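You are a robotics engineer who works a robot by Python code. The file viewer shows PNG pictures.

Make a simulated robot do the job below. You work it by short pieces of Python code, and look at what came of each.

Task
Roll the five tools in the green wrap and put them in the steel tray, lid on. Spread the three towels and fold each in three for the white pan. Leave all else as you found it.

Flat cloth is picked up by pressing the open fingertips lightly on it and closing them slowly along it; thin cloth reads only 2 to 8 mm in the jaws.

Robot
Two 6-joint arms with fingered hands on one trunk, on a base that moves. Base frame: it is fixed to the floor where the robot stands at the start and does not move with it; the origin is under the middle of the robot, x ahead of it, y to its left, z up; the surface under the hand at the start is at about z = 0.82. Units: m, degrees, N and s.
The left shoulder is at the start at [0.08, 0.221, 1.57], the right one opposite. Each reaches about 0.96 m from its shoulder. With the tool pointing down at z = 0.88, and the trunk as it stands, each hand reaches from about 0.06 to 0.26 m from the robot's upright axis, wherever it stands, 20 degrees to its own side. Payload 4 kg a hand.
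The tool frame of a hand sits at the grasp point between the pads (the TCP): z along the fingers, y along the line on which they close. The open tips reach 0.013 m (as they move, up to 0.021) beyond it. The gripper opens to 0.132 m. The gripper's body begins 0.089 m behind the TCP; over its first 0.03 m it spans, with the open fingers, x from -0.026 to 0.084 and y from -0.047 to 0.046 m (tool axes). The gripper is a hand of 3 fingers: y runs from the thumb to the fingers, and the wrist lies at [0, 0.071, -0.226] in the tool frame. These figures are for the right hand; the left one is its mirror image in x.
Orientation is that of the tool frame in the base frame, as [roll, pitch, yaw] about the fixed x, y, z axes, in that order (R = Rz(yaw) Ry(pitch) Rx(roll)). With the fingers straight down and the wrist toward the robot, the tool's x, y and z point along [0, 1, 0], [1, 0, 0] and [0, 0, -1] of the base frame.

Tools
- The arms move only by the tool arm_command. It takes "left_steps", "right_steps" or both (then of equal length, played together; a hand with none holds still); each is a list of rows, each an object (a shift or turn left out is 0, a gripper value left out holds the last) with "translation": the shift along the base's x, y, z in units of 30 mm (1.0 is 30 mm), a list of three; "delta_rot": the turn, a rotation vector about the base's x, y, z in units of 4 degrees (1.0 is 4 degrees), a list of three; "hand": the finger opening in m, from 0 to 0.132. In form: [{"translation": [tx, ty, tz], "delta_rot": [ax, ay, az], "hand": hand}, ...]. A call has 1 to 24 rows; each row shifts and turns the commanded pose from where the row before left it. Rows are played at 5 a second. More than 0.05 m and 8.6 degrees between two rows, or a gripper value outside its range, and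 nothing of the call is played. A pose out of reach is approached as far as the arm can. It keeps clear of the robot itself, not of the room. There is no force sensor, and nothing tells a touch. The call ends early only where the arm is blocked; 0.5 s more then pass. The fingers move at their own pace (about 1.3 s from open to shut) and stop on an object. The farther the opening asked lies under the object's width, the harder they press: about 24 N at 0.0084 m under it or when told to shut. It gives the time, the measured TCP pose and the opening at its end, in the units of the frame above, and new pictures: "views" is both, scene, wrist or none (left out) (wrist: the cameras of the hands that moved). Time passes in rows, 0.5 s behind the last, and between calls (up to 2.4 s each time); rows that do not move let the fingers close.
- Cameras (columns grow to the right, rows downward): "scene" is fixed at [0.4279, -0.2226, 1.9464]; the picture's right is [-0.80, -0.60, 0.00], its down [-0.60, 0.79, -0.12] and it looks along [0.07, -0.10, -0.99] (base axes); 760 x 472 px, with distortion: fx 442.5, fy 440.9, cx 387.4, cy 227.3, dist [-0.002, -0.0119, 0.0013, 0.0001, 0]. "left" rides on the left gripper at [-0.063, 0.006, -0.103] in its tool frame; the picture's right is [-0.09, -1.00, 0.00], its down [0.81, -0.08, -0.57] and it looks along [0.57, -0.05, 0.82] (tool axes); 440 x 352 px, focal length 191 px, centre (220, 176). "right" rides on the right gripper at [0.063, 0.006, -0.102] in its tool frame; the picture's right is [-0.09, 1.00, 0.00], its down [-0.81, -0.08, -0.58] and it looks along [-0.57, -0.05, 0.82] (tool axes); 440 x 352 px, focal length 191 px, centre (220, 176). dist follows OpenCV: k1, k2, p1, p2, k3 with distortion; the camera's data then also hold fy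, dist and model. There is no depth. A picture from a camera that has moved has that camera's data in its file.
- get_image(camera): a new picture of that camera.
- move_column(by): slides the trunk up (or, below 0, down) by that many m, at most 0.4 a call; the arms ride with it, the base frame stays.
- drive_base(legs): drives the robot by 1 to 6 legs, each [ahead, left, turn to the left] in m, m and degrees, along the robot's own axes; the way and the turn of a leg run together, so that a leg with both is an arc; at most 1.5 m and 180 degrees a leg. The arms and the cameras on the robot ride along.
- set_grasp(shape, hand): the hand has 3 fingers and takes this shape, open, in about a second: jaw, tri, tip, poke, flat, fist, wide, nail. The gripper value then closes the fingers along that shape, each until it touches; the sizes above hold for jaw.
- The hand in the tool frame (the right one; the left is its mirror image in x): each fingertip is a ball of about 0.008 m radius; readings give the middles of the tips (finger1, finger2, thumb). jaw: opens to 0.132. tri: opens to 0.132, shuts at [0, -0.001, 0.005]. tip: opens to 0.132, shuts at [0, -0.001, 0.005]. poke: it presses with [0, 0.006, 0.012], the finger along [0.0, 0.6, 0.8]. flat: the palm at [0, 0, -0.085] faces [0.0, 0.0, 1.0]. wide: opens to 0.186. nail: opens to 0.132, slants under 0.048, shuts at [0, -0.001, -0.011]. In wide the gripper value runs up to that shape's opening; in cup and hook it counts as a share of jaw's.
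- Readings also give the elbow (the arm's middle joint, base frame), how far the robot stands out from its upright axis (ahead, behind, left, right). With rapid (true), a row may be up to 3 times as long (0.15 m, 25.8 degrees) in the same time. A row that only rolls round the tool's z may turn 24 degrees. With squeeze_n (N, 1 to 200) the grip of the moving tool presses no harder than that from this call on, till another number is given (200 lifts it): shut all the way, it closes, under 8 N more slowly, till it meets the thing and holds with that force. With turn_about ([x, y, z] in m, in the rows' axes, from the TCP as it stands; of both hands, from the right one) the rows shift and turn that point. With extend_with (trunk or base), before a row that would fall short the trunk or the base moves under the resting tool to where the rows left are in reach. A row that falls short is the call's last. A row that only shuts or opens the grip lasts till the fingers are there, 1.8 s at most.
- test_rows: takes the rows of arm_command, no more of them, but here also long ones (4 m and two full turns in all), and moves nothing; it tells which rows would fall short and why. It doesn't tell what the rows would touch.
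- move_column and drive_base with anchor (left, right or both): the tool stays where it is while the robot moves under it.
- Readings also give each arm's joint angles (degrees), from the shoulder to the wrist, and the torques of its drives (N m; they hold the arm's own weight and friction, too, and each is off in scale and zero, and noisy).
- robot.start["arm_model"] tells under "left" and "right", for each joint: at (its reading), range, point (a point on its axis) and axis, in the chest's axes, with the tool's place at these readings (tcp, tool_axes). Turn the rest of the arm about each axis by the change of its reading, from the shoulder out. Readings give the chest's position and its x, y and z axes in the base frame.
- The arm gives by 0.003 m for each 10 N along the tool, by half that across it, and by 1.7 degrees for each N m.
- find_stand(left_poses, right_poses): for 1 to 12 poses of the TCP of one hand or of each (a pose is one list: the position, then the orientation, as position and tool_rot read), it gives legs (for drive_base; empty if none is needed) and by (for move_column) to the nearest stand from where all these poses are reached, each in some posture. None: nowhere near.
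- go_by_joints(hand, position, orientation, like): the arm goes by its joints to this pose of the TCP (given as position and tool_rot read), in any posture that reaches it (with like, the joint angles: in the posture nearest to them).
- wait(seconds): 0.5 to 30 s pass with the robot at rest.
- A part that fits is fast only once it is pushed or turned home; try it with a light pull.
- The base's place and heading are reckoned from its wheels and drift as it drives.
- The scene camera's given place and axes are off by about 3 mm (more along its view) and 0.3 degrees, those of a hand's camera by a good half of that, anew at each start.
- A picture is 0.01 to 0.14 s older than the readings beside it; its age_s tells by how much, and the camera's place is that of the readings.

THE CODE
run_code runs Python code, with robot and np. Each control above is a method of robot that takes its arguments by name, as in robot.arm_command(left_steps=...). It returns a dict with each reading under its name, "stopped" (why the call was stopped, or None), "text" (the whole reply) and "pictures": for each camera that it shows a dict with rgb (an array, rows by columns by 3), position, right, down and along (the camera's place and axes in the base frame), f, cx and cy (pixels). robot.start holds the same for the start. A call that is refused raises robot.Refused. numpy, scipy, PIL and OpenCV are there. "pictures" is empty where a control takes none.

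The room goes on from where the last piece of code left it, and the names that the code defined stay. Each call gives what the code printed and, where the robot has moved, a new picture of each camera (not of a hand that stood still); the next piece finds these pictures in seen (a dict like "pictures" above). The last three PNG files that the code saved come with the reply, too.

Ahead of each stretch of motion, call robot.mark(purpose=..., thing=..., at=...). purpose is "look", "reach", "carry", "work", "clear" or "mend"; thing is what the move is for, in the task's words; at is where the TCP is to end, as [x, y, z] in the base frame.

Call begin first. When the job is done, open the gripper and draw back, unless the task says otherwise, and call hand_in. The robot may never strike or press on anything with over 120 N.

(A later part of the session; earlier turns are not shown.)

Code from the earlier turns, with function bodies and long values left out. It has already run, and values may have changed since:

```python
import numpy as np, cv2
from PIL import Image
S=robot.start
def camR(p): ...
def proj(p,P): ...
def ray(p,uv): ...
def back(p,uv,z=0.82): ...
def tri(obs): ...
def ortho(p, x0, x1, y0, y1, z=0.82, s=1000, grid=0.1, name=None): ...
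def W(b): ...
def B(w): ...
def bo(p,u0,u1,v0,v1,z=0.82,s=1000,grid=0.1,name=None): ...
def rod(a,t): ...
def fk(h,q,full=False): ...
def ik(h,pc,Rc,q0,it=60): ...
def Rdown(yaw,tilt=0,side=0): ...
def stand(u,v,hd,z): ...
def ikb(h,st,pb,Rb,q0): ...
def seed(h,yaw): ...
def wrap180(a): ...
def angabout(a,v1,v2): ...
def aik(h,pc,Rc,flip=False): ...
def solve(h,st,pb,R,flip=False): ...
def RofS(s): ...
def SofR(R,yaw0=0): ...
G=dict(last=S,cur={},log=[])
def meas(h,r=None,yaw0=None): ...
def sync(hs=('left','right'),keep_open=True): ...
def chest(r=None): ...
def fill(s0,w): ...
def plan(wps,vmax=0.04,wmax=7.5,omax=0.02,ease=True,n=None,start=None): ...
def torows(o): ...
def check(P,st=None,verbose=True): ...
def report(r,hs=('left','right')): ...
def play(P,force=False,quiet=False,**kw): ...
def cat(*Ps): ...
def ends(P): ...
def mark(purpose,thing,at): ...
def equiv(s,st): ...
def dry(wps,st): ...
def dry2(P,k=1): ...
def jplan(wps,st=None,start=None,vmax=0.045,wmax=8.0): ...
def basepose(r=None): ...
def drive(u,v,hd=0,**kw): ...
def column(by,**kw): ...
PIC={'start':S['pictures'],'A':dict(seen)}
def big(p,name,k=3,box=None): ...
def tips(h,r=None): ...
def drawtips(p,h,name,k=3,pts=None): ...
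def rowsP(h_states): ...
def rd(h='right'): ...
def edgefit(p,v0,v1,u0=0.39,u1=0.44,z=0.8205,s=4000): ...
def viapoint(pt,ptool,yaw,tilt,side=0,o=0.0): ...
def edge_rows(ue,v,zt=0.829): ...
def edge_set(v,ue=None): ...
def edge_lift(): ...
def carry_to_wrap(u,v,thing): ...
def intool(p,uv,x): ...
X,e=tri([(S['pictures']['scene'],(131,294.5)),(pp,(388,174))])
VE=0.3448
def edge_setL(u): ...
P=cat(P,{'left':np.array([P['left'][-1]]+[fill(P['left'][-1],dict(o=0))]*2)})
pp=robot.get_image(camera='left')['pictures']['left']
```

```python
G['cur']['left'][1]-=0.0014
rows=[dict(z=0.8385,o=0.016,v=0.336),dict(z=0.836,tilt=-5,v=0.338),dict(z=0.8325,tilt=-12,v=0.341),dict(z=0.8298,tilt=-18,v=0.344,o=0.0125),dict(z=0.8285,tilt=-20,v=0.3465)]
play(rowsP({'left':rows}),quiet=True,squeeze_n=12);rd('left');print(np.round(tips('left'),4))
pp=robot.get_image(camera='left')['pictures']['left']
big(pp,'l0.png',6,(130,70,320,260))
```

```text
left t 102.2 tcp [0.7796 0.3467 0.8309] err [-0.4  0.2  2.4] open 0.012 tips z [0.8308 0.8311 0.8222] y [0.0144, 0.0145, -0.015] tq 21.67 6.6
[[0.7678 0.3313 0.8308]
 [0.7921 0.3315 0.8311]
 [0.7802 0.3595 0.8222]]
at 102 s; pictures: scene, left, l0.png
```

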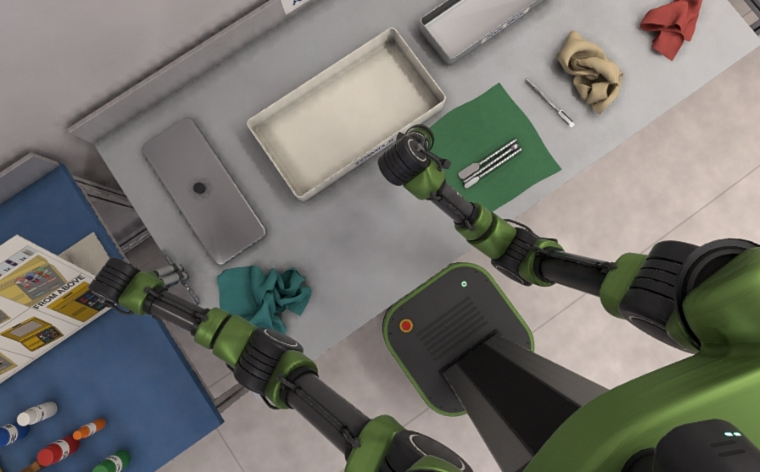

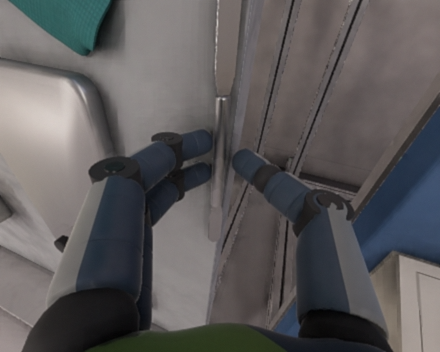

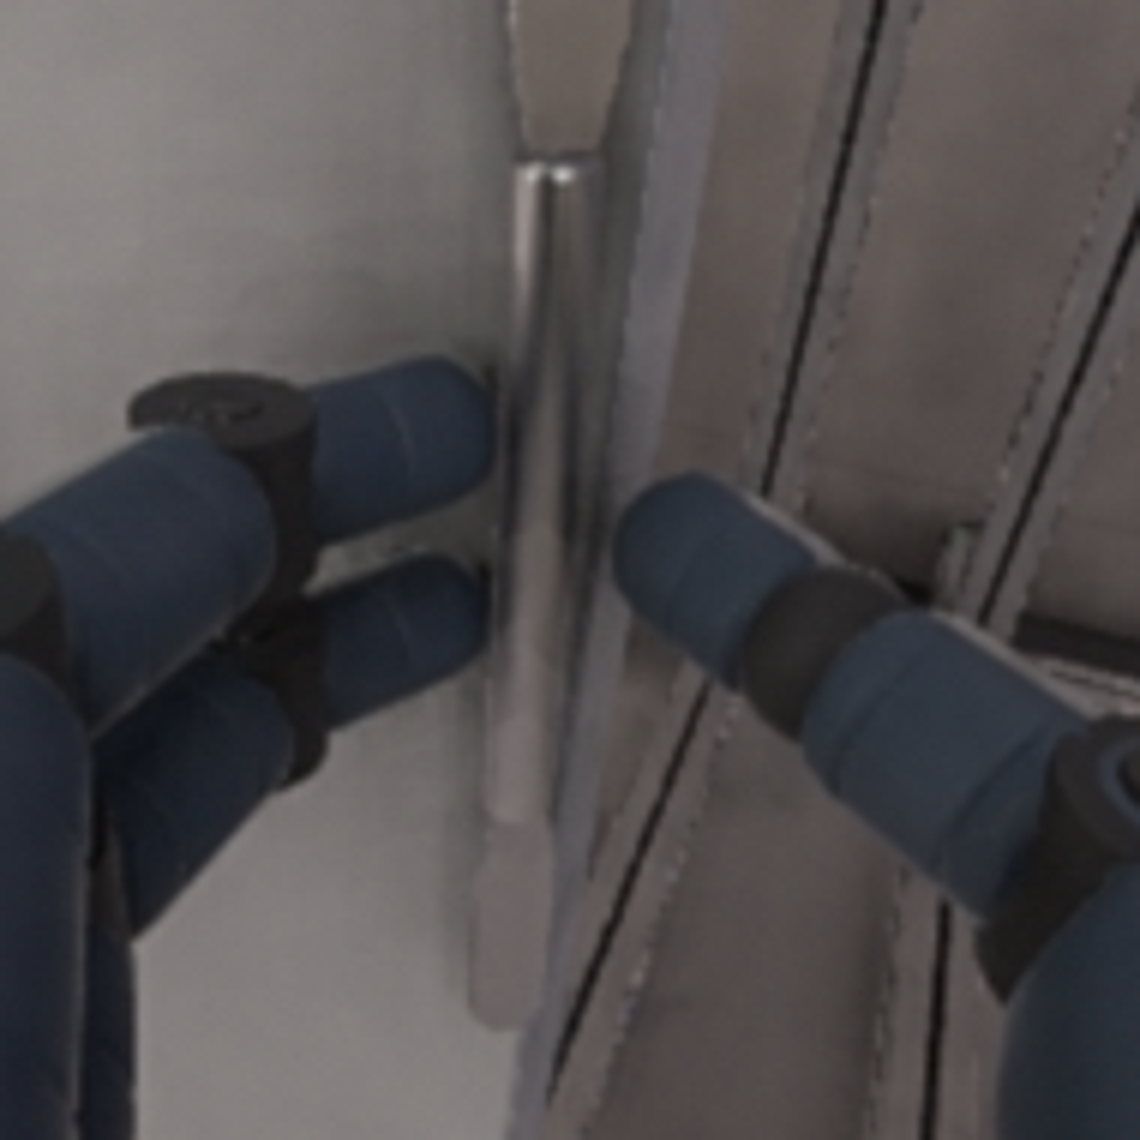

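```python
play(rowsP({'left':[dict(z=0.8262),dict(o=0.0),{}]}),quiet=True,squeeze_n=12);rd('left');print(np.round(tips('left'),4))
ft=G['last']['left_fingertips']; assert (ft[0][1]+ft[1][1])/2-ft[2][1]>0.017
mark('carry','tool (double spatula)',[0.54,-0.47,0.84])
play(rowsP({'left':[dict(dz=0.006),dict(dz=0.008,dv=-0.003),dict(dz=0.008,dv=-0.014),dict(dz=0.012,dv=-0.025)]}),quiet=True);rd('left')
```

```text
left t 103.4 tcp [0.7794 0.3462 0.8299] err [-0.6 -0.3  3.7] open 0.0045 tips z [0.8294 0.8288 0.8239] y [0.0121, 0.012, -0.0091] tq 18.49 5.72
[[0.7675 0.3331 0.8294]
 [0.7911 0.3331 0.8288]
 [0.7791 0.3537 0.8239]]
left t 104.9 tcp [0.78   0.3036 0.8634] err [ 0.  -0.9  3.2] open 0.0044 tips z [0.8629 0.8622 0.8563] y [0.0121, 0.012, -0.0087] tq 21.81 6.97
at 105 s; pictures: scene, left
```

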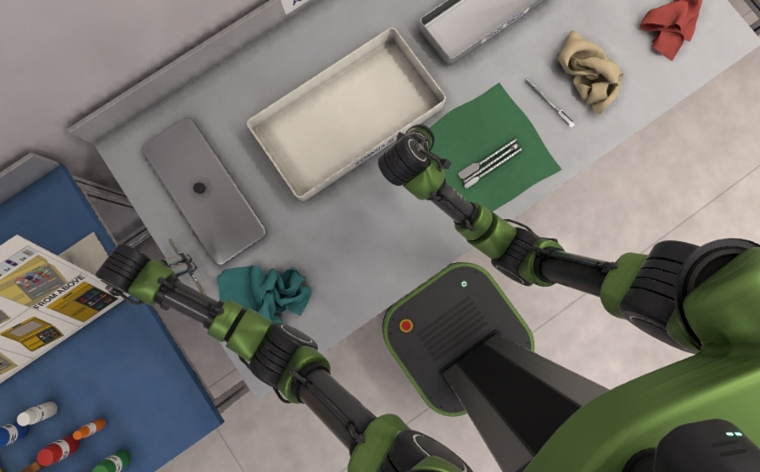

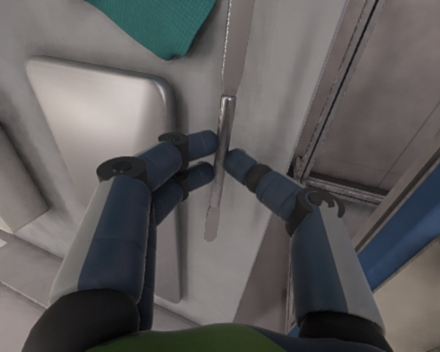

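```python
def trim(h,f=0.7):
    m=meas(h); G['cur'][h][:3]+=f*(m[:3]-G['cur'][h][:3])
trim('left',0.9)
def mg(h,st,s):
    q,m=aik(h,st[1].T@(np.array(s[:3])-st[0]),st[1].T@RofS(s)); 
    return int(round(m))
poses=[('right',[.615,-.698,.834,98,0,0]),('right',[.615,-.698,.87,98,0,0]),('right',[.44,-.72,.834,130,0,0]),('right',[.4255,-.72,.834,180,0,0]),('right',[.4175,-.72,.8275,180,20,0]),('right',[.54,-.47,.84,180,17,0]),('left',[.53,-.47,.84,-180,15,0]),
 ('left',[.47,-.39,.83,-180,0,0]),('left',[.62,-.39,.83,-180,-30,0]),('left',[.72,-.39,.84,-180,-10,0]),('left',[.55,-.39,.83,-180,35,0]),('right',[.47,-.55,.83,180,0,0]),('right',[.62,-.55,.83,180,-30,0]),('right',[.72,-.55,.84,180,-10,0]),('right',[.55,-.55,.83,180,35,0])]
for u in (0.05,0.1):
  for v in (-0.5,-0.53,-0.56):
    for z in (1.38,1.44):
        print(u,v,z,[mg(h,stand(u,v,0,z),s) for h,s in poses])
```

```text
0.05 -0.5 1.38 [15, 11, 26, -8, -7, 41, 33, 16, 4, 4, 39, 25, 9, 11, 43]
0.05 -0.5 1.44 [23, 18, 36, -8, -7, 49, 40, 19, 4, 6, 50, 29, 10, 13, 54]
0.05 -0.53 1.38 [13, 9, 27, 0, 14, 44, 29, 10, 1, 1, 38, 29, 12, 14, 45]
0.05 -0.53 1.44 [21, 16, 36, 1, 21, 53, 36, 12, 1, 2, 48, 33, 13, 17, 57]
0.05 -0.56 1.38 [11, 7, 24, 8, 22, 47, 24, 4, -3, -2, 34, 32, 15, 17, 48]
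0.05 -0.56 1.44 [19, 14, 32, 10, 33, 55, 30, 5, -2, -2, 47, 37, 16, 21, 60]
0.1 -0.5 1.38 [12, 8, 21, -8, -7, 39, 33, 20, 5, 5, 34, 28, 11, 11, 38]
0.1 -0.5 1.44 [20, 15, 31, -8, -6, 49, 43, 24, 5, 6, 43, 35, 11, 13, 48]
0.1 -0.53 1.38 [10, 6, 22, 3, 18, 43, 30, 14, 1, 1, 33, 30, 14, 14, 40]
0.1 -0.53 1.44 [18, 13, 31, 4, 24, 53, 40, 17, 2, 2, 41, 39, 14, 17, 51]
0.1 -0.56 1.38 [8, 4, 22, 12, 19, 47, 28, 7, -2, -2, 32, 33, 17, 18, 43]
0.1 -0.56 1.44 [16, 11, 30, 15, 26, 54, 37, 9, -2, -1, 40, 43, 18, 20, 55]
at 105 s; pictures: none, as the robot has not moved
```

```python
mark('carry','tool (double spatula)',[0.54,-0.47,0.84])
column(0.10)
drive(0.09,-0.52,0)
P=plan({'left':[dict(u=0.62,v=-0.28,z=0.93,yaw=-140,tilt=-5),dict(u=0.538,v=-0.465,z=0.872,yaw=-180,tilt=10,side=0)],
        'right':[dict(u=0.62,v=-0.68,z=0.93,yaw=108),dict(u=0.615,v=-0.698,z=0.872,yaw=98,tilt=0,side=0,o=0.022)]})
t=dry2(P);print(t)
assert 'every row' in t
play(P)
pl=robot.get_image(camera='left')['pictures']['left'];pr=robot.get_image(camera='right')['pictures']['right']
bo(pl,0.44,0.66,-0.66,-0.34,z=0.827,s=3200,grid=0.02,name='o0.png')
bo(pr,0.50,0.74,-0.78,-0.58,z=0.8245,s=3500,grid=0.02,name='o1.png')
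```

```text
left [0.7798, 0.3033, 0.9609] [-89.8, -19.9, 0.0] open 0.0044 err mm [0.0, 0.0, 0.0] [0.0, 0.0, 0.0]
right [0.6785, -0.2995, 0.9882] [117.8, 0.4, 0.0] open 0.0226 err mm [0.0, 0.0, 0.0] [0.0, 0.0, 0.0]
t 106.6 chest [0.148, -0.177, 1.43] stopped: None
base [ 0.088 -0.523 -1.009] stopped None t 109.4
every row is in reach
left rows 14 margin 21 at 3 max joint step 9 end q [-31, -11, 112, -28, -59, -143]
right rows 14 margin 7 at 0 max joint step 2 end q [-15, 12, 89, -41, -102, -92]
left [0.5399, -0.4638, 0.8712] [-179.9, 9.9, 0.0] open 0.0045 err mm [1.9, 1.2, -0.8] [0.1, -0.1, 0.0]
right [0.6141, -0.6979, 0.8733] [98.3, 0.2, 0.0] open 0.0226 err mm [-0.9, 0.1, 1.3] [0.3, 0.2, 0.0]
t 113.5 chest [0.088, -0.524, 1.432] stopped: None
at 113 s; pictures: scene, right, left, o0.png, o1.png
```

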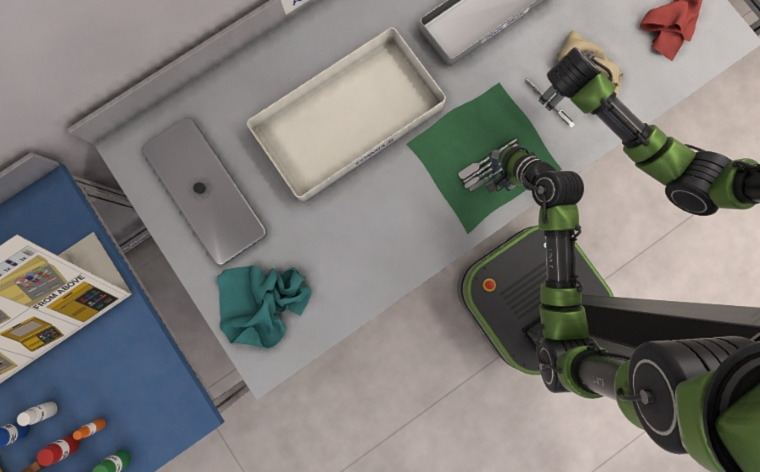

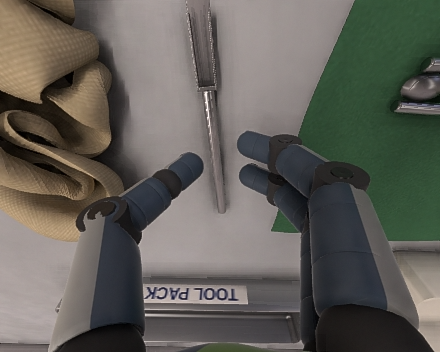

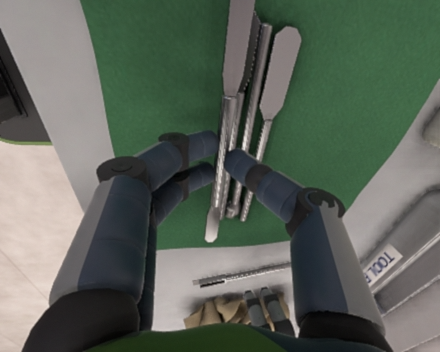

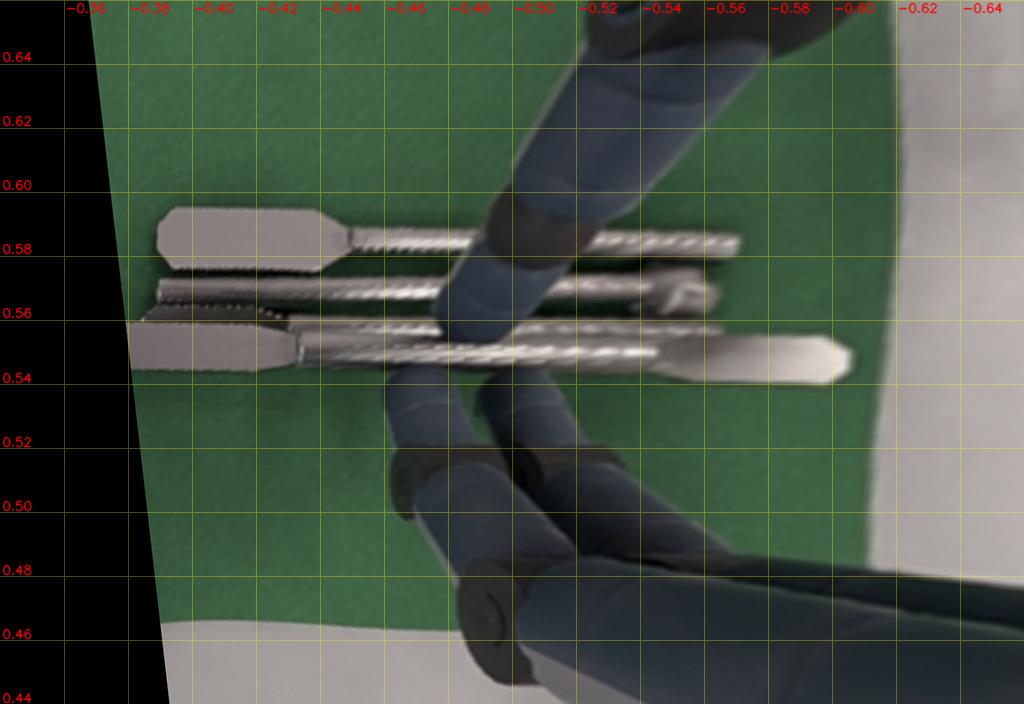

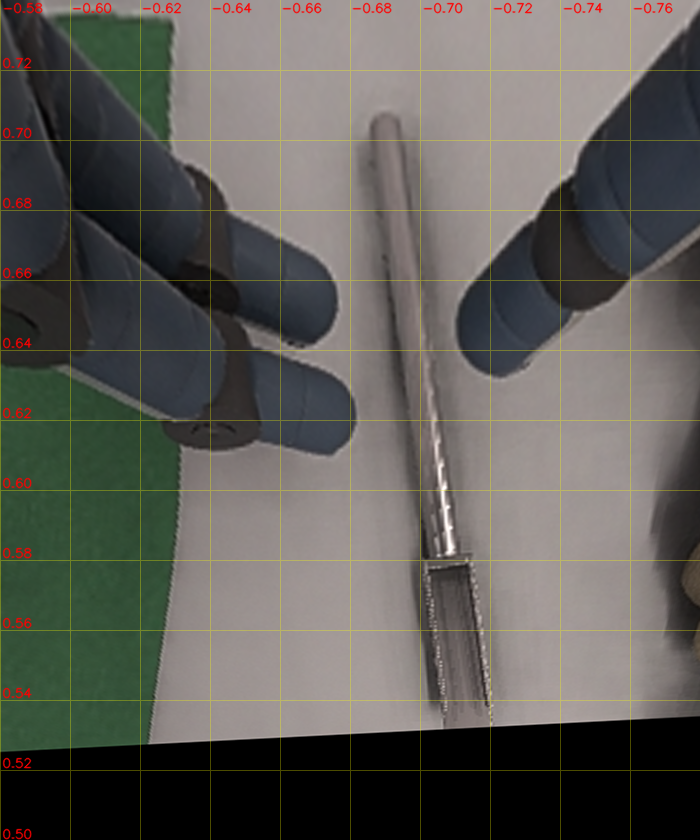

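```python
trim('left',0.5);trim('right',0.5)
mark('carry','tool (double spatula)',[0.5445,-0.474,0.8405])
P=plan({'left':[dict(u=0.5445,v=-0.474,z=0.853,tilt=15),dict(z=0.8405)],'right':[dict(u=0.622,v=-0.7012,z=0.85,yaw=97.5,o=0.02),dict(z=0.8335)]},vmax=[0.025,0.01])
play(P,quiet=True,squeeze_n=12);rd('left');rd()
mark('clear','tool (double spatula)',[0.50,-0.30,0.89])
play(rowsP({'left':[dict(o=0.015),dict(dz=0.012),dict(dz=0.022,dv=0.01)]}),quiet=True)
mark('work','tool (scoop)',[0.44,-0.715,0.834])
play(rowsP({'right':[dict(o=0),{}]}),quiet=True,squeeze_n=4);rd()
P=plan({'right':[dict(u=0.52,v=-0.712,yaw=110),dict(u=0.46,v=-0.72,yaw=138),dict(u=0.441,v=-0.718,yaw=160)],
        'left':[dict(u=0.52,v=-0.39,z=0.89,tilt=10),dict(u=0.50,v=-0.34,z=0.89,tilt=5,yaw=-170),dict(u=0.48,v=-0.31,z=0.89,tilt=0,yaw=-160,o=0.03)]},vmax=0.03,wmax=6)
t=dry2(P);print(t)
assert 'every row' in t
play(P);rd()
pr=robot.get_image(camera='right')['pictures']['right']
bo(pr,0.38,0.56,-0.82,-0.56,z=0.8225,s=4000,grid=0.01,name='o1.png')
```

```text
left t 114.8 tcp [ 0.5448 -0.4743  0.8404] err [ 0.3 -0.3 -0.1] open 0.0045 tips z [0.8325 0.8329 0.8384] y [0.0121, 0.0107, -0.0087] tq 6.79 7.02
right t 114.8 tcp [ 0.622  -0.7001  0.8346] err [0.  1.1 1.1] open 0.0199 tips z [0.8296 0.8292 0.8311] y [0.0183, 0.0183, -0.0198] tq 8.61 5.61
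right t 117.8 tcp [ 0.6227 -0.7004  0.8348] err [0.7 0.8 1.3] open 0.0025 tips z [0.8286 0.8298 0.8303] y [0.009, 0.0093, -0.012] tq 8.21 4.95
every row is in reach
right rows 13 margin 18 at 1 max joint step 7 end q [-14, -25, 119, -24, -61, -141]
left rows 13 margin 13 at 6 max joint step 6 end q [-7, -20, 125, -19, -69, -152]
right [0.4422, -0.719, 0.8353] [160.1, 0.3, 0.0] open 0.0024 err mm [1.2, -1.0, 1.8] [0.1, 0.3, 0.0]
left [0.4791, -0.3102, 0.8903] [-160.1, 0.3, 0.0] open 0.0291 err mm [-0.9, -0.2, 0.3] [-0.1, 0.3, 0.0]
t 121.0 chest [0.087, -0.524, 1.431] stopped: None
right t 121.0 tcp [ 0.4422 -0.719   0.8353] err [ 1.2 -1.   1.8] open 0.0024 tips z [0.8302 0.8305 0.8315] y [0.0103, 0.0079, -0.0117] tq -0.15 6.22
at 121 s; pictures: scene, right, left, o1.png
```

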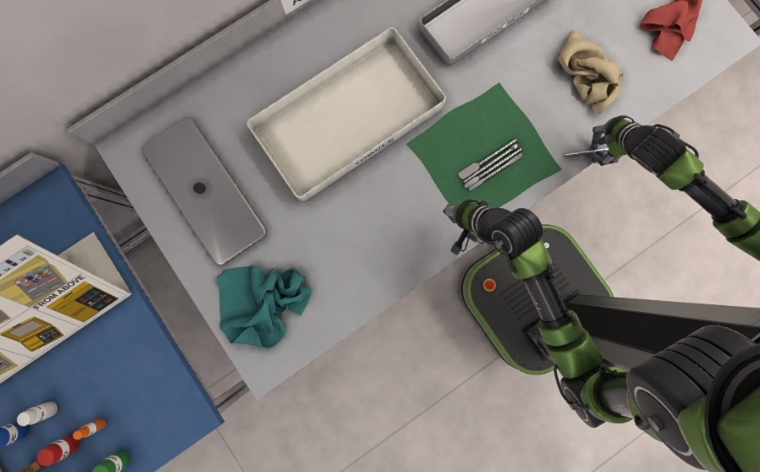

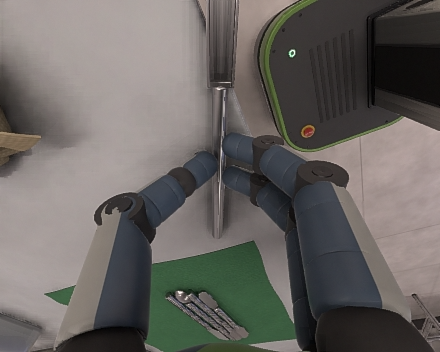

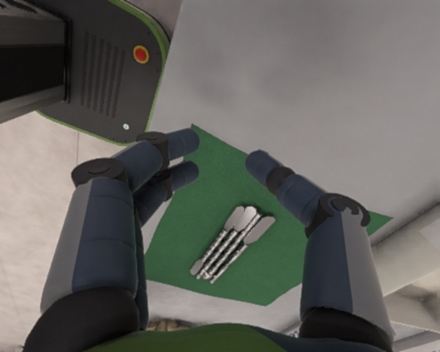

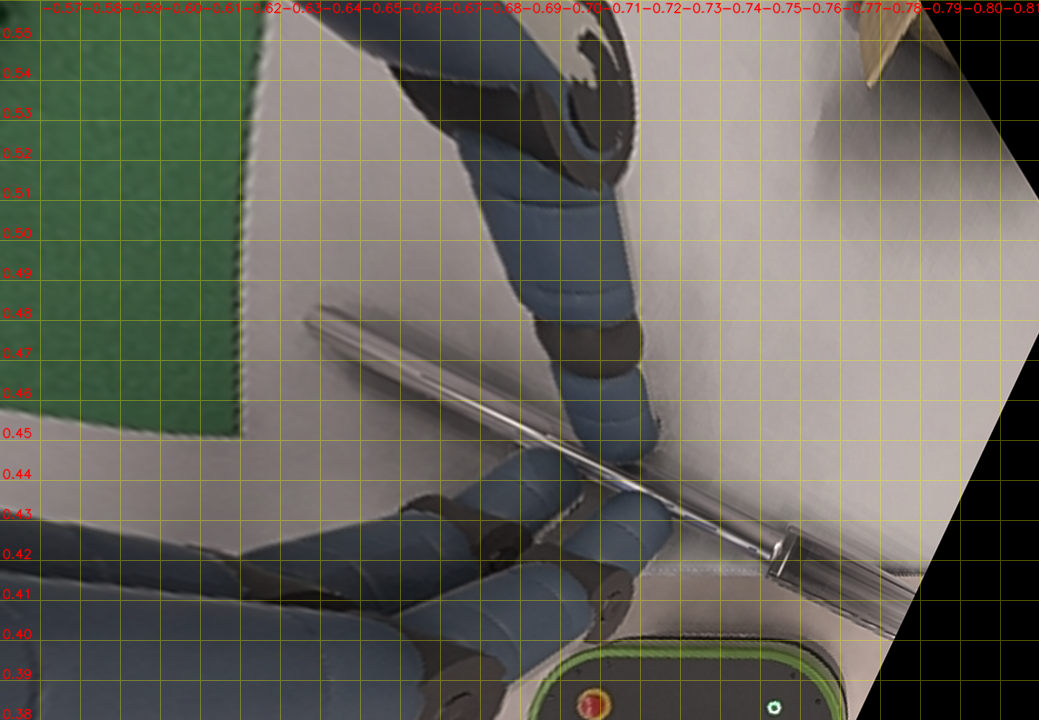

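```python
print([tuple(map(float,x)) for x in edgefit(pr,-0.79,-0.45,u0=0.405,u1=0.428)])
P=plan({'right':[dict(u=0.434,v=-0.713,yaw=172),dict(u=0.431,v=-0.70,yaw=181),dict(u=0.4295,v=-0.68,yaw=184)]},vmax=0.012,wmax=5)
t=dry2(P);print(t)
assert 'every row' in t
play(P);rd()
pr=robot.get_image(camera='right')['pictures']['right']
bo(pr,0.38,0.48,-0.78,-0.52,z=0.8235,s=4500,grid=0.01,name='o1.png')
```

```text
[(-0.45, 0.4262), (-0.465, 0.4275), (-0.48, 0.4262), (-0.495, 0.4242), (-0.51, 0.4225), (-0.525, 0.4208), (-0.54, 0.419), (-0.555, 0.4172), (-0.57, 0.4155), (-0.585, 0.4272), (-0.6, 0.4118), (-0.615, 0.4215), (-0.63, 0.425), (-0.645, 0.407), (-0.66, 0.4078), (-0.675, 0.4142), (-0.69, 0.4195), (-0.705, 0.421), (-0.72, 0.418), (-0.735, 0.4275), (-0.75, 0.4228), (-0.765, 0.4085), (-0.78, 0.4168)]
every row is in reach
right rows 7 margin 6 at 5 max joint step 7 end q [-17, -27, 120, -10, -54, -164]
right [0.429, -0.6782, 0.8356] [183.8, 0.5, 0.0] open 0.0027 err mm [-0.5, 1.8, 2.1] [-0.2, 0.5, 0.0]
t 123.1 chest [0.087, -0.524, 1.431] stopped: None
right t 123.1 tcp [ 0.429  -0.6782  0.8356] err [-0.5  1.8  2.1] open 0.0027 tips z [0.8303 0.8307 0.8314] y [0.0096, 0.0079, -0.009] tq 0.45 6.38
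at 123 s; pictures: scene, right, o1.png
```

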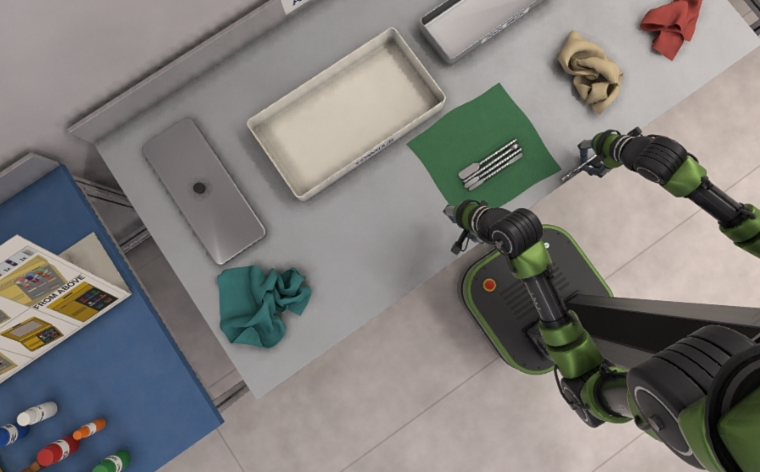

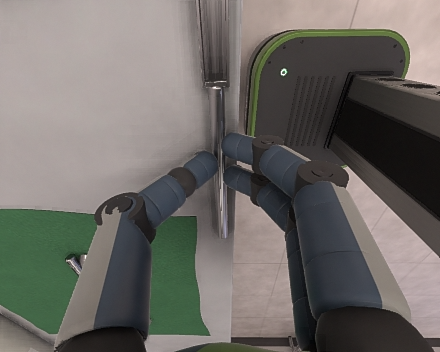

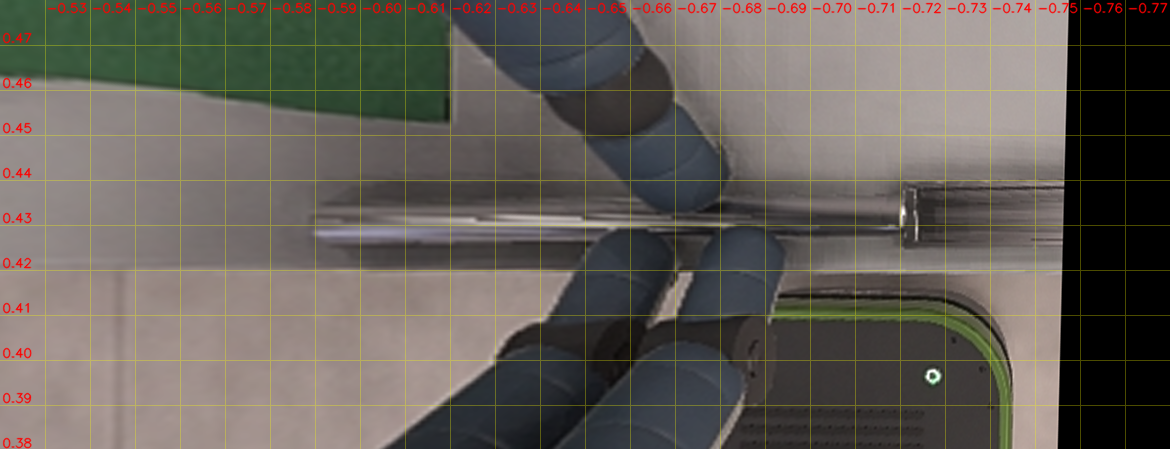

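```python
G['cur']['right'][2]+=0.001
mark('reach','tool (scoop)',[0.4185,-0.678,0.8275])
play(rowsP({'right':[dict(u=0.426,yaw=182,v=-0.678)]+edge_set(-0.678,0.4192)}),quiet=True,squeeze_n=12);rd();print(np.round(tips('right'),4))
pp=robot.get_image(camera='right')['pictures']['right']
big(pp,'r0.png',6,(130,60,320,260))
```

```text
right t 124.7 tcp [ 0.4165 -0.6766  0.8286] err [-1.9  1.4  1.1] open 0.0115 tips z [0.8193 0.8197 0.8308] y [0.0129, 0.0133, -0.0157] tq -2.72 5.98
[[ 0.4063 -0.6883  0.8193]
 [ 0.4056 -0.6646  0.8197]
 [ 0.4325 -0.6765  0.8308]]
at 125 s; pictures: scene, right, r0.png
```

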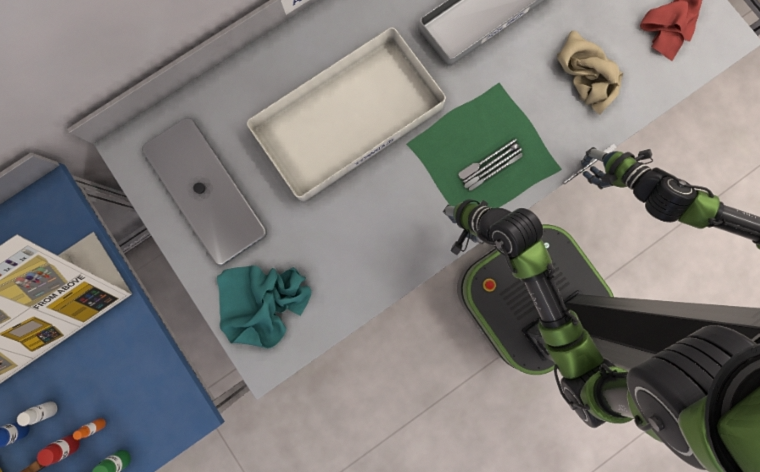

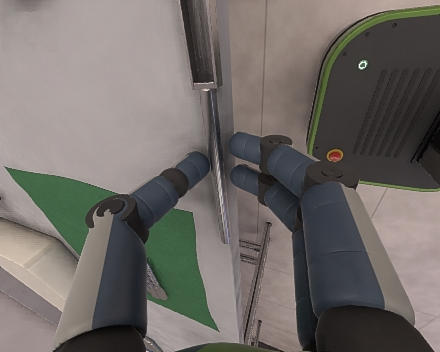

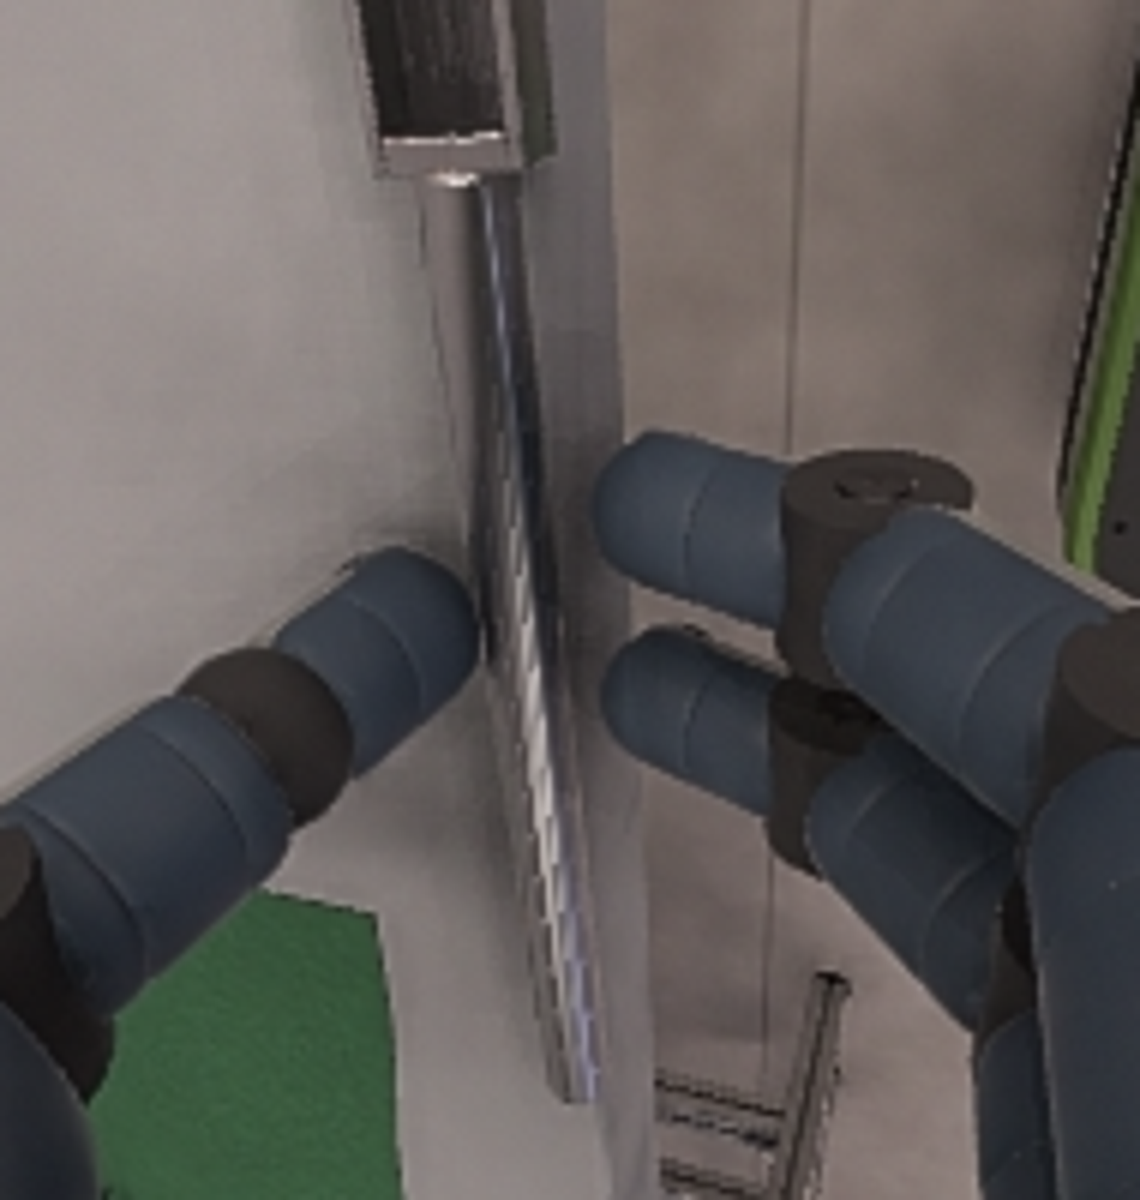

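```python
print(dry2(plan({'right':[dict(u=0.5,v=-0.56,z=0.865),dict(u=0.531,v=-0.475,z=0.8415,tilt=17),dict(z=0.88)]})))
play(rowsP({'right':[dict(z=0.8268)]}),quiet=True)
edge_lift()
mark('carry','tool (scoop)',[0.531,-0.475,0.8415])
P1=rowsP({'right':[dict(dz=0.006),dict(dz=0.008,du=0.003),dict(dz=0.008,du=0.014)]})
P2=plan({'right':[dict(u=0.49,v=-0.60,z=0.868,tilt=18),dict(u=0.528,v=-0.495,z=0.862,tilt=17),dict(u=0.531,v=-0.475,z=0.8415,tilt=17)]},vmax=[0.035,0.035,0.018],start=ends(P1))
play(cat(P1,P2),quiet=True);rd()
```

```text
every row is in reach
right t 126.6 tcp [ 0.4167 -0.6783  0.8285] err [-1.7 -0.3  1.7] open 0.0073 tips z [0.8209 0.8205 0.8304] y [0.0082, 0.0083, -0.0132] tq -2.61 4.58
right t 129.6 tcp [ 0.5297 -0.4739  0.8402] err [-1.3  1.1 -1.3] open 0.0068 tips z [0.8329 0.8326 0.8413] y [0.0082, 0.0083, -0.0132] tq 7.27 8.47
at 130 s; pictures: scene, right
```

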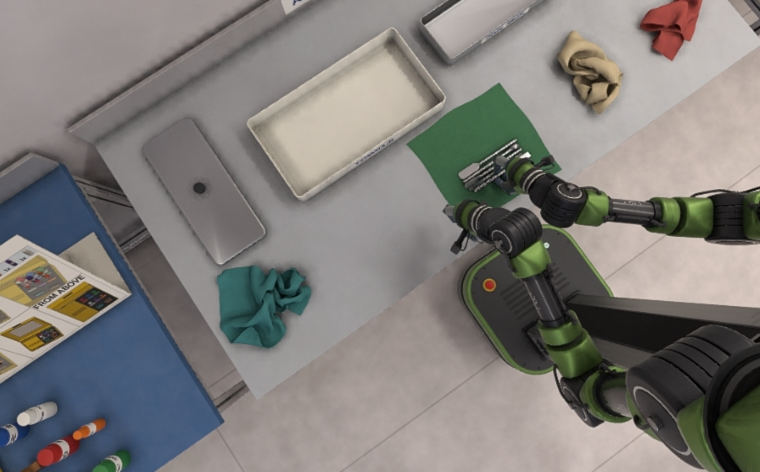

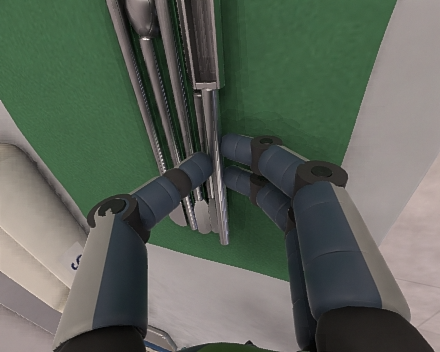

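```python
mark('clear','tool (scoop)',[0.53,-0.48,0.875])
play(rowsP({'right':[dict(o=0.015),dict(dz=0.012),dict(dz=0.018,dv=-0.006)]}),quiet=True)
mark('reach','green wrap',[0.484,-0.562,0.836])
P=plan({'right':[dict(u=0.484,v=-0.562,z=0.862,tilt=0,yaw=180,o=0.026)],'left':[dict(u=0.49,v=-0.388,z=0.862,tilt=0,yaw=-178,o=0.026)]},vmax=0.03)
t=dry2(P);print(t)
assert 'every row' in t
play(P)
pl=robot.get_image(camera='left')['pictures']['left'];pr=robot.get_image(camera='right')['pictures']['right']
a=bo(pl,0.42,0.66,-0.66,-0.30,z=0.824,s=2600,grid=0.02);b=bo(pr,0.42,0.66,-0.66,-0.30,z=0.824,s=2600,grid=0.02)
Image.fromarray(np.vstack([a,b])).save('o0.png')
for tl in (0,-15,-25):
  for yl in (-178,-172):
    print(tl,yl,mg('left',chest(),[0.625,-0.388,0.84,yl,tl,0]),mg('right',chest(),[0.62,-0.562,0.84,180,tl,0]))
```

```text
every row is in reach
right rows 5 margin 30 at 5 max joint step 6 end q [-36, -11, 112, -24, -69, -142]
left rows 5 margin 16 at 5 max joint step 3 end q [-19, -17, 118, -15, -64, -156]
right [0.4844, -0.5609, 0.8606] [180.0, 0.2, -0.2] open 0.0251 err mm [0.4, 1.1, -1.4] [-0.0, 0.2, -0.2]
left [0.4919, -0.3882, 0.863] [-178.1, 0.0, 0.0] open 0.0266 err mm [1.9, -0.2, 1.0] [-0.1, 0.0, 0.0]
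t 133.1 chest [0.088, -0.524, 1.431] stopped: None
0 -178 9 21
0 -172 17 21
-15 -178 5 15
-15 -172 12 15
-25 -178 4 13
-25 -172 10 13
at 133 s; pictures: scene, right, left, o0.png
```

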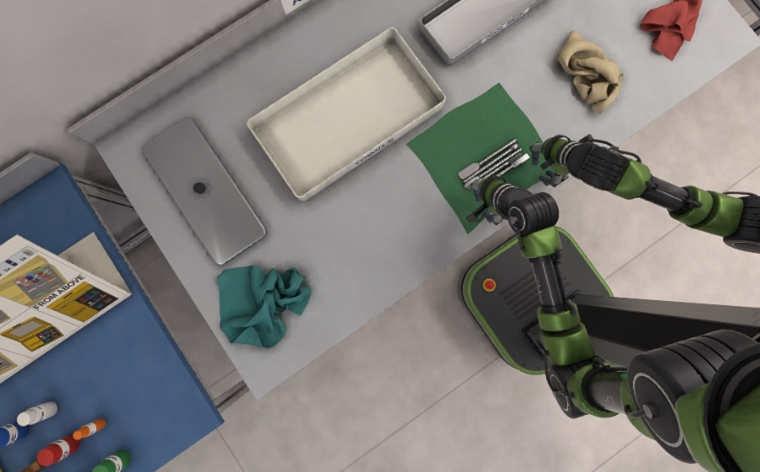

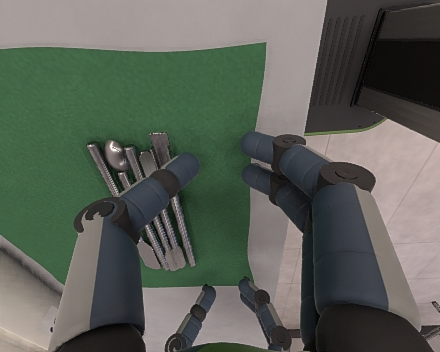

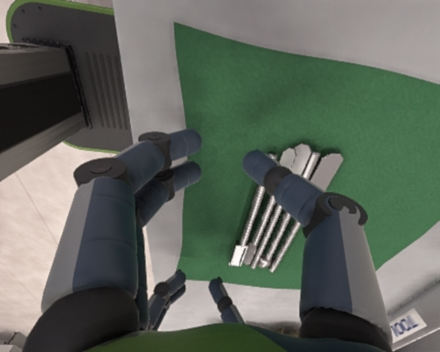

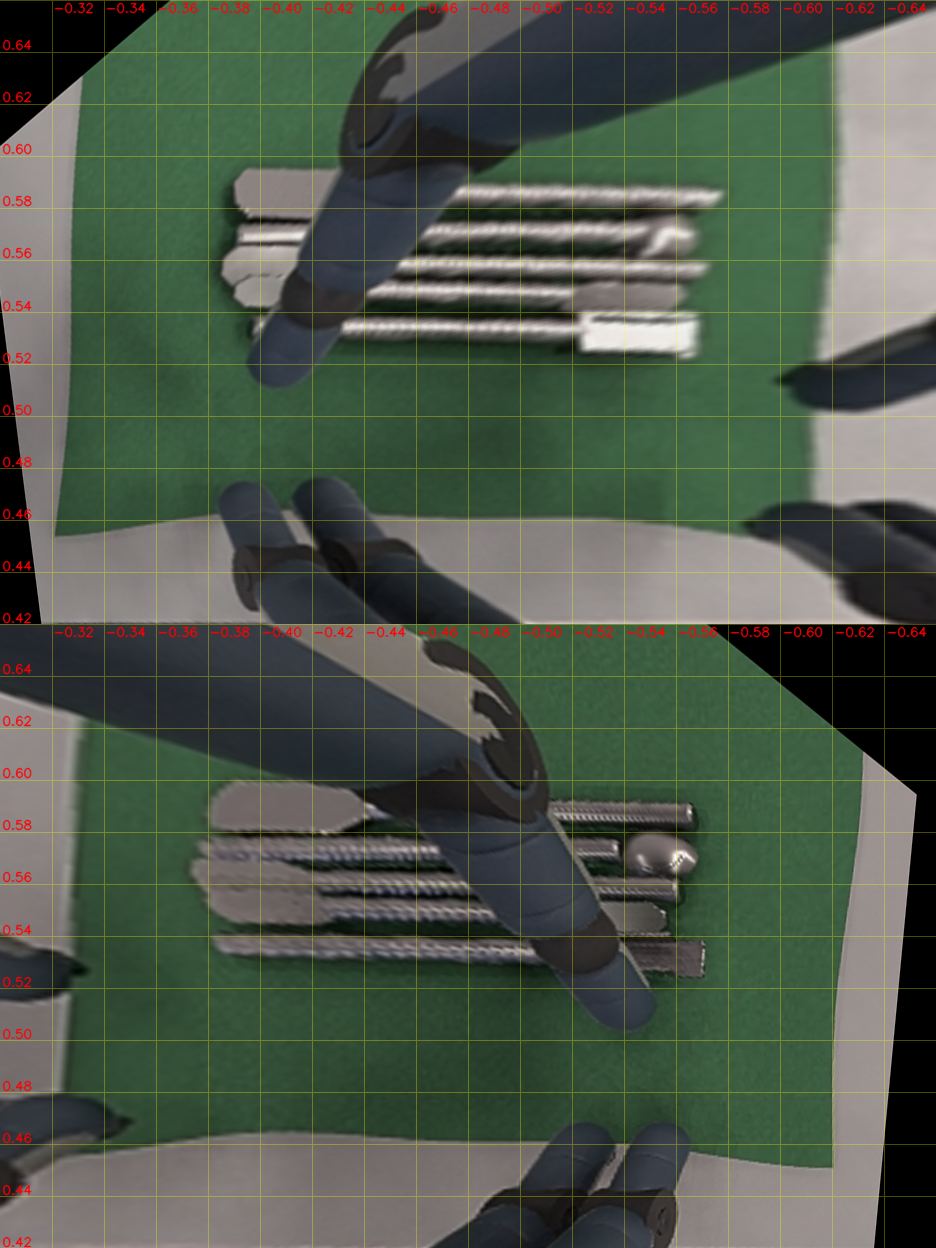

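```python
trim('left',0.7);trim('right',0.7)
def both(f): return {h:f(h) for h in('left','right')}
u0={'left':0.4895,'right':0.484}
play(rowsP(both(lambda h:[dict(u=u0[h],z=0.85),dict(z=0.84),dict(z=0.8345)])),quiet=True,squeeze_n=24);rd('left');rd()
mark('work','green wrap',[0.62,-0.562,0.842])
play(rowsP(both(lambda h:[dict(o=o,du=0.0028) for o in(0.021,0.016,0.011,0.006,0.0)]+[{}])),quiet=True);rd('left');rd()
play(rowsP(both(lambda h:[dict(dz=0.007,du=0.003),dict(dz=0.008,du=0.006),dict(dz=0.007,du=0.008)])),quiet=True);rd('left');rd()
def look2(k=3,box=(100,60,340,300)):
    pl=robot.get_image(camera='left')['pictures']['left'];pr=robot.get_image(camera='right')['pictures']['right']
    a=[np.array(Image.fromarray(p['rgb']).crop(box).resize(((box[2]-box[0])*k,(box[3]-box[1])*k),Image.BICUBIC)) for p in(pl,pr)]
    Image.fromarray(np.hstack(a)).save('lr.png'); return pl,pr
pl,pr=look2()
```

```text
left t 134.3 tcp [ 0.4888 -0.3886  0.8362] err [-0.7 -0.5  1.7] open 0.0262 tips z [0.8312 0.8312 0.8319] y [0.0207, 0.0209, -0.0225] tq 3.08 6.06
right t 134.3 tcp [ 0.4848 -0.5599  0.835 ] err [0.8 1.3 0.5] open 0.0254 tips z [0.8299 0.8295 0.831 ] y [0.0209, 0.0217, -0.0227] tq 4.07 6.83
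left t 136.3 tcp [ 0.5037 -0.3879  0.8348] err [0.2 0.2 0.3] open 0.0 tips z [0.8297 0.8281 0.8306] y [0.0028, 0.0032, -0.0042] tq 3.61 5.2
right t 136.3 tcp [ 0.4978 -0.5622  0.8337] err [-0.2 -1.  -0.8] open 0.0 tips z [0.8294 0.8306 0.831 ] y [0.0006, 0.0014, -0.0019] tq 4.33 7.4
left t 137.9 tcp [ 0.5193 -0.3881  0.8568] err [-1.2  0.   0.3] open 0.0 tips z [0.8519 0.8524 0.8526] y [0.004, 0.0033, -0.0042] tq 6.44 6.98
right t 137.9 tcp [ 0.5154 -0.5625  0.8564] err [ 0.4 -1.3 -0.1] open 0.0 tips z [0.8521 0.8533 0.8546] y [0.0006, 0.0014, -0.0014] tq 6.1 7.47
at 139 s; pictures: scene, right, left, lr.png
```

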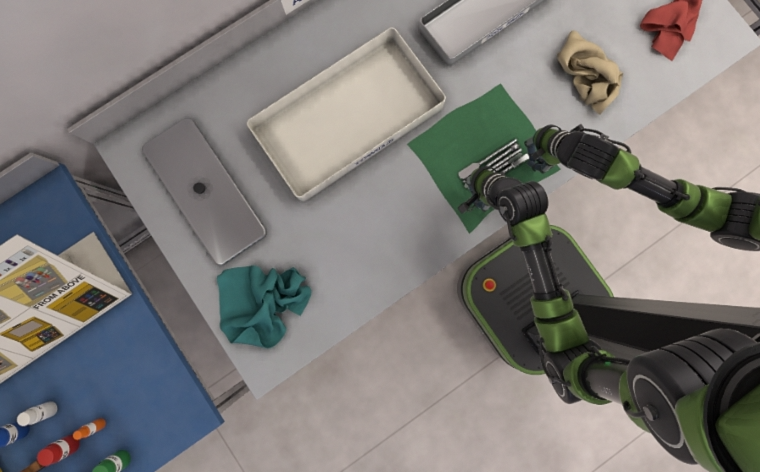

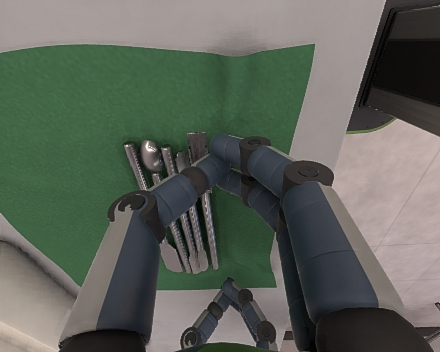

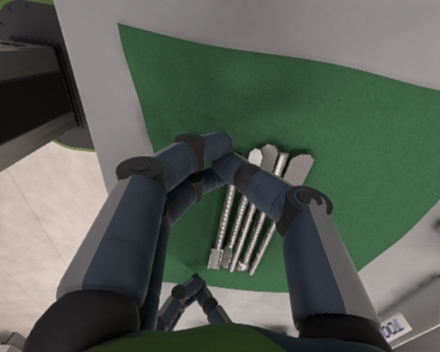

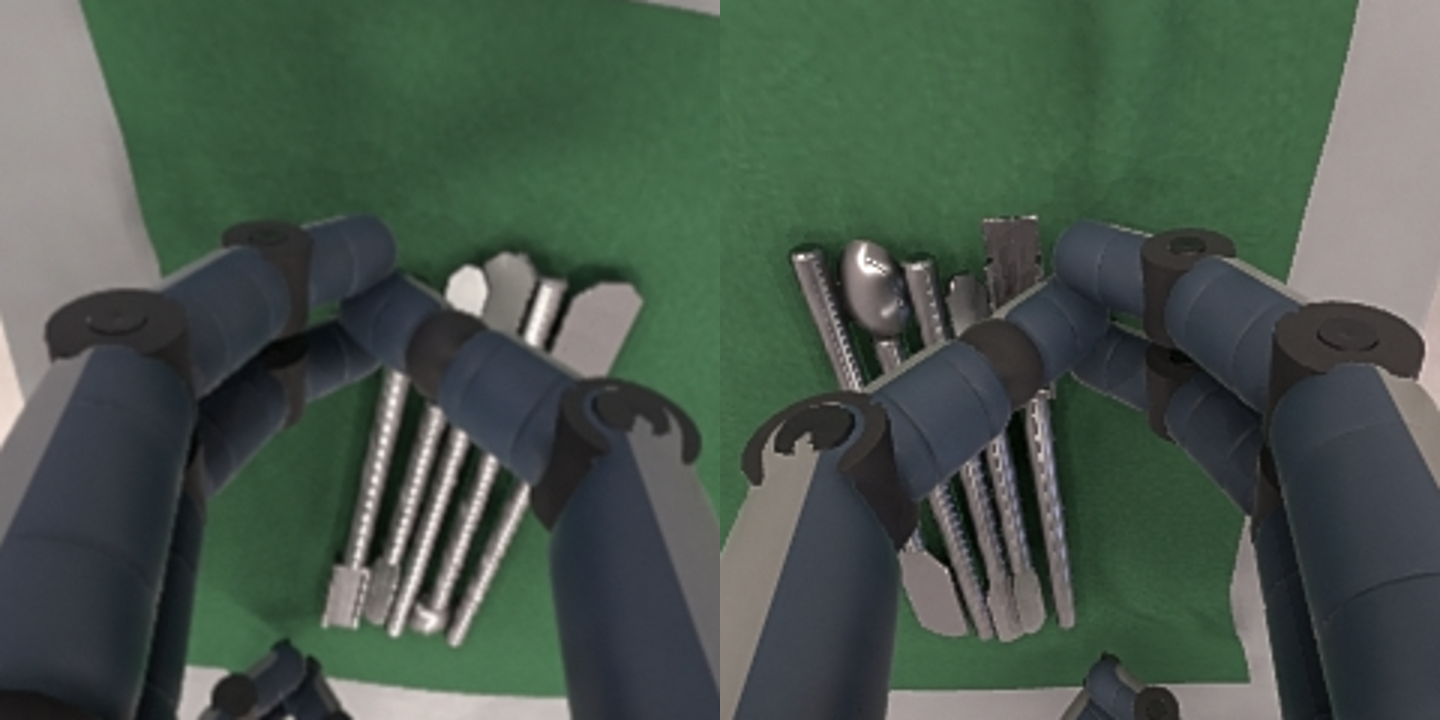

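```python
a=bo(pl,0.42,0.62,-0.66,-0.30,z=0.822,s=2600,grid=0.02);b=bo(pr,0.42,0.62,-0.66,-0.30,z=0.822,s=2600,grid=0.02)
Image.fromarray(np.vstack([a,b])).save('o0.png')
print(G['last']['left_fingertips'],G['last']['right_fingertips'])
```

```text
[[-0.0121, 0.004, 0.0049], [0.0122, 0.0033, 0.0044], [-0.0004, -0.0042, 0.0042]] [[0.012, 0.0006, 0.0043], [-0.0124, 0.0014, 0.0031], [0.0001, -0.0014, 0.0018]]
at 139 s; pictures: o0.png
```

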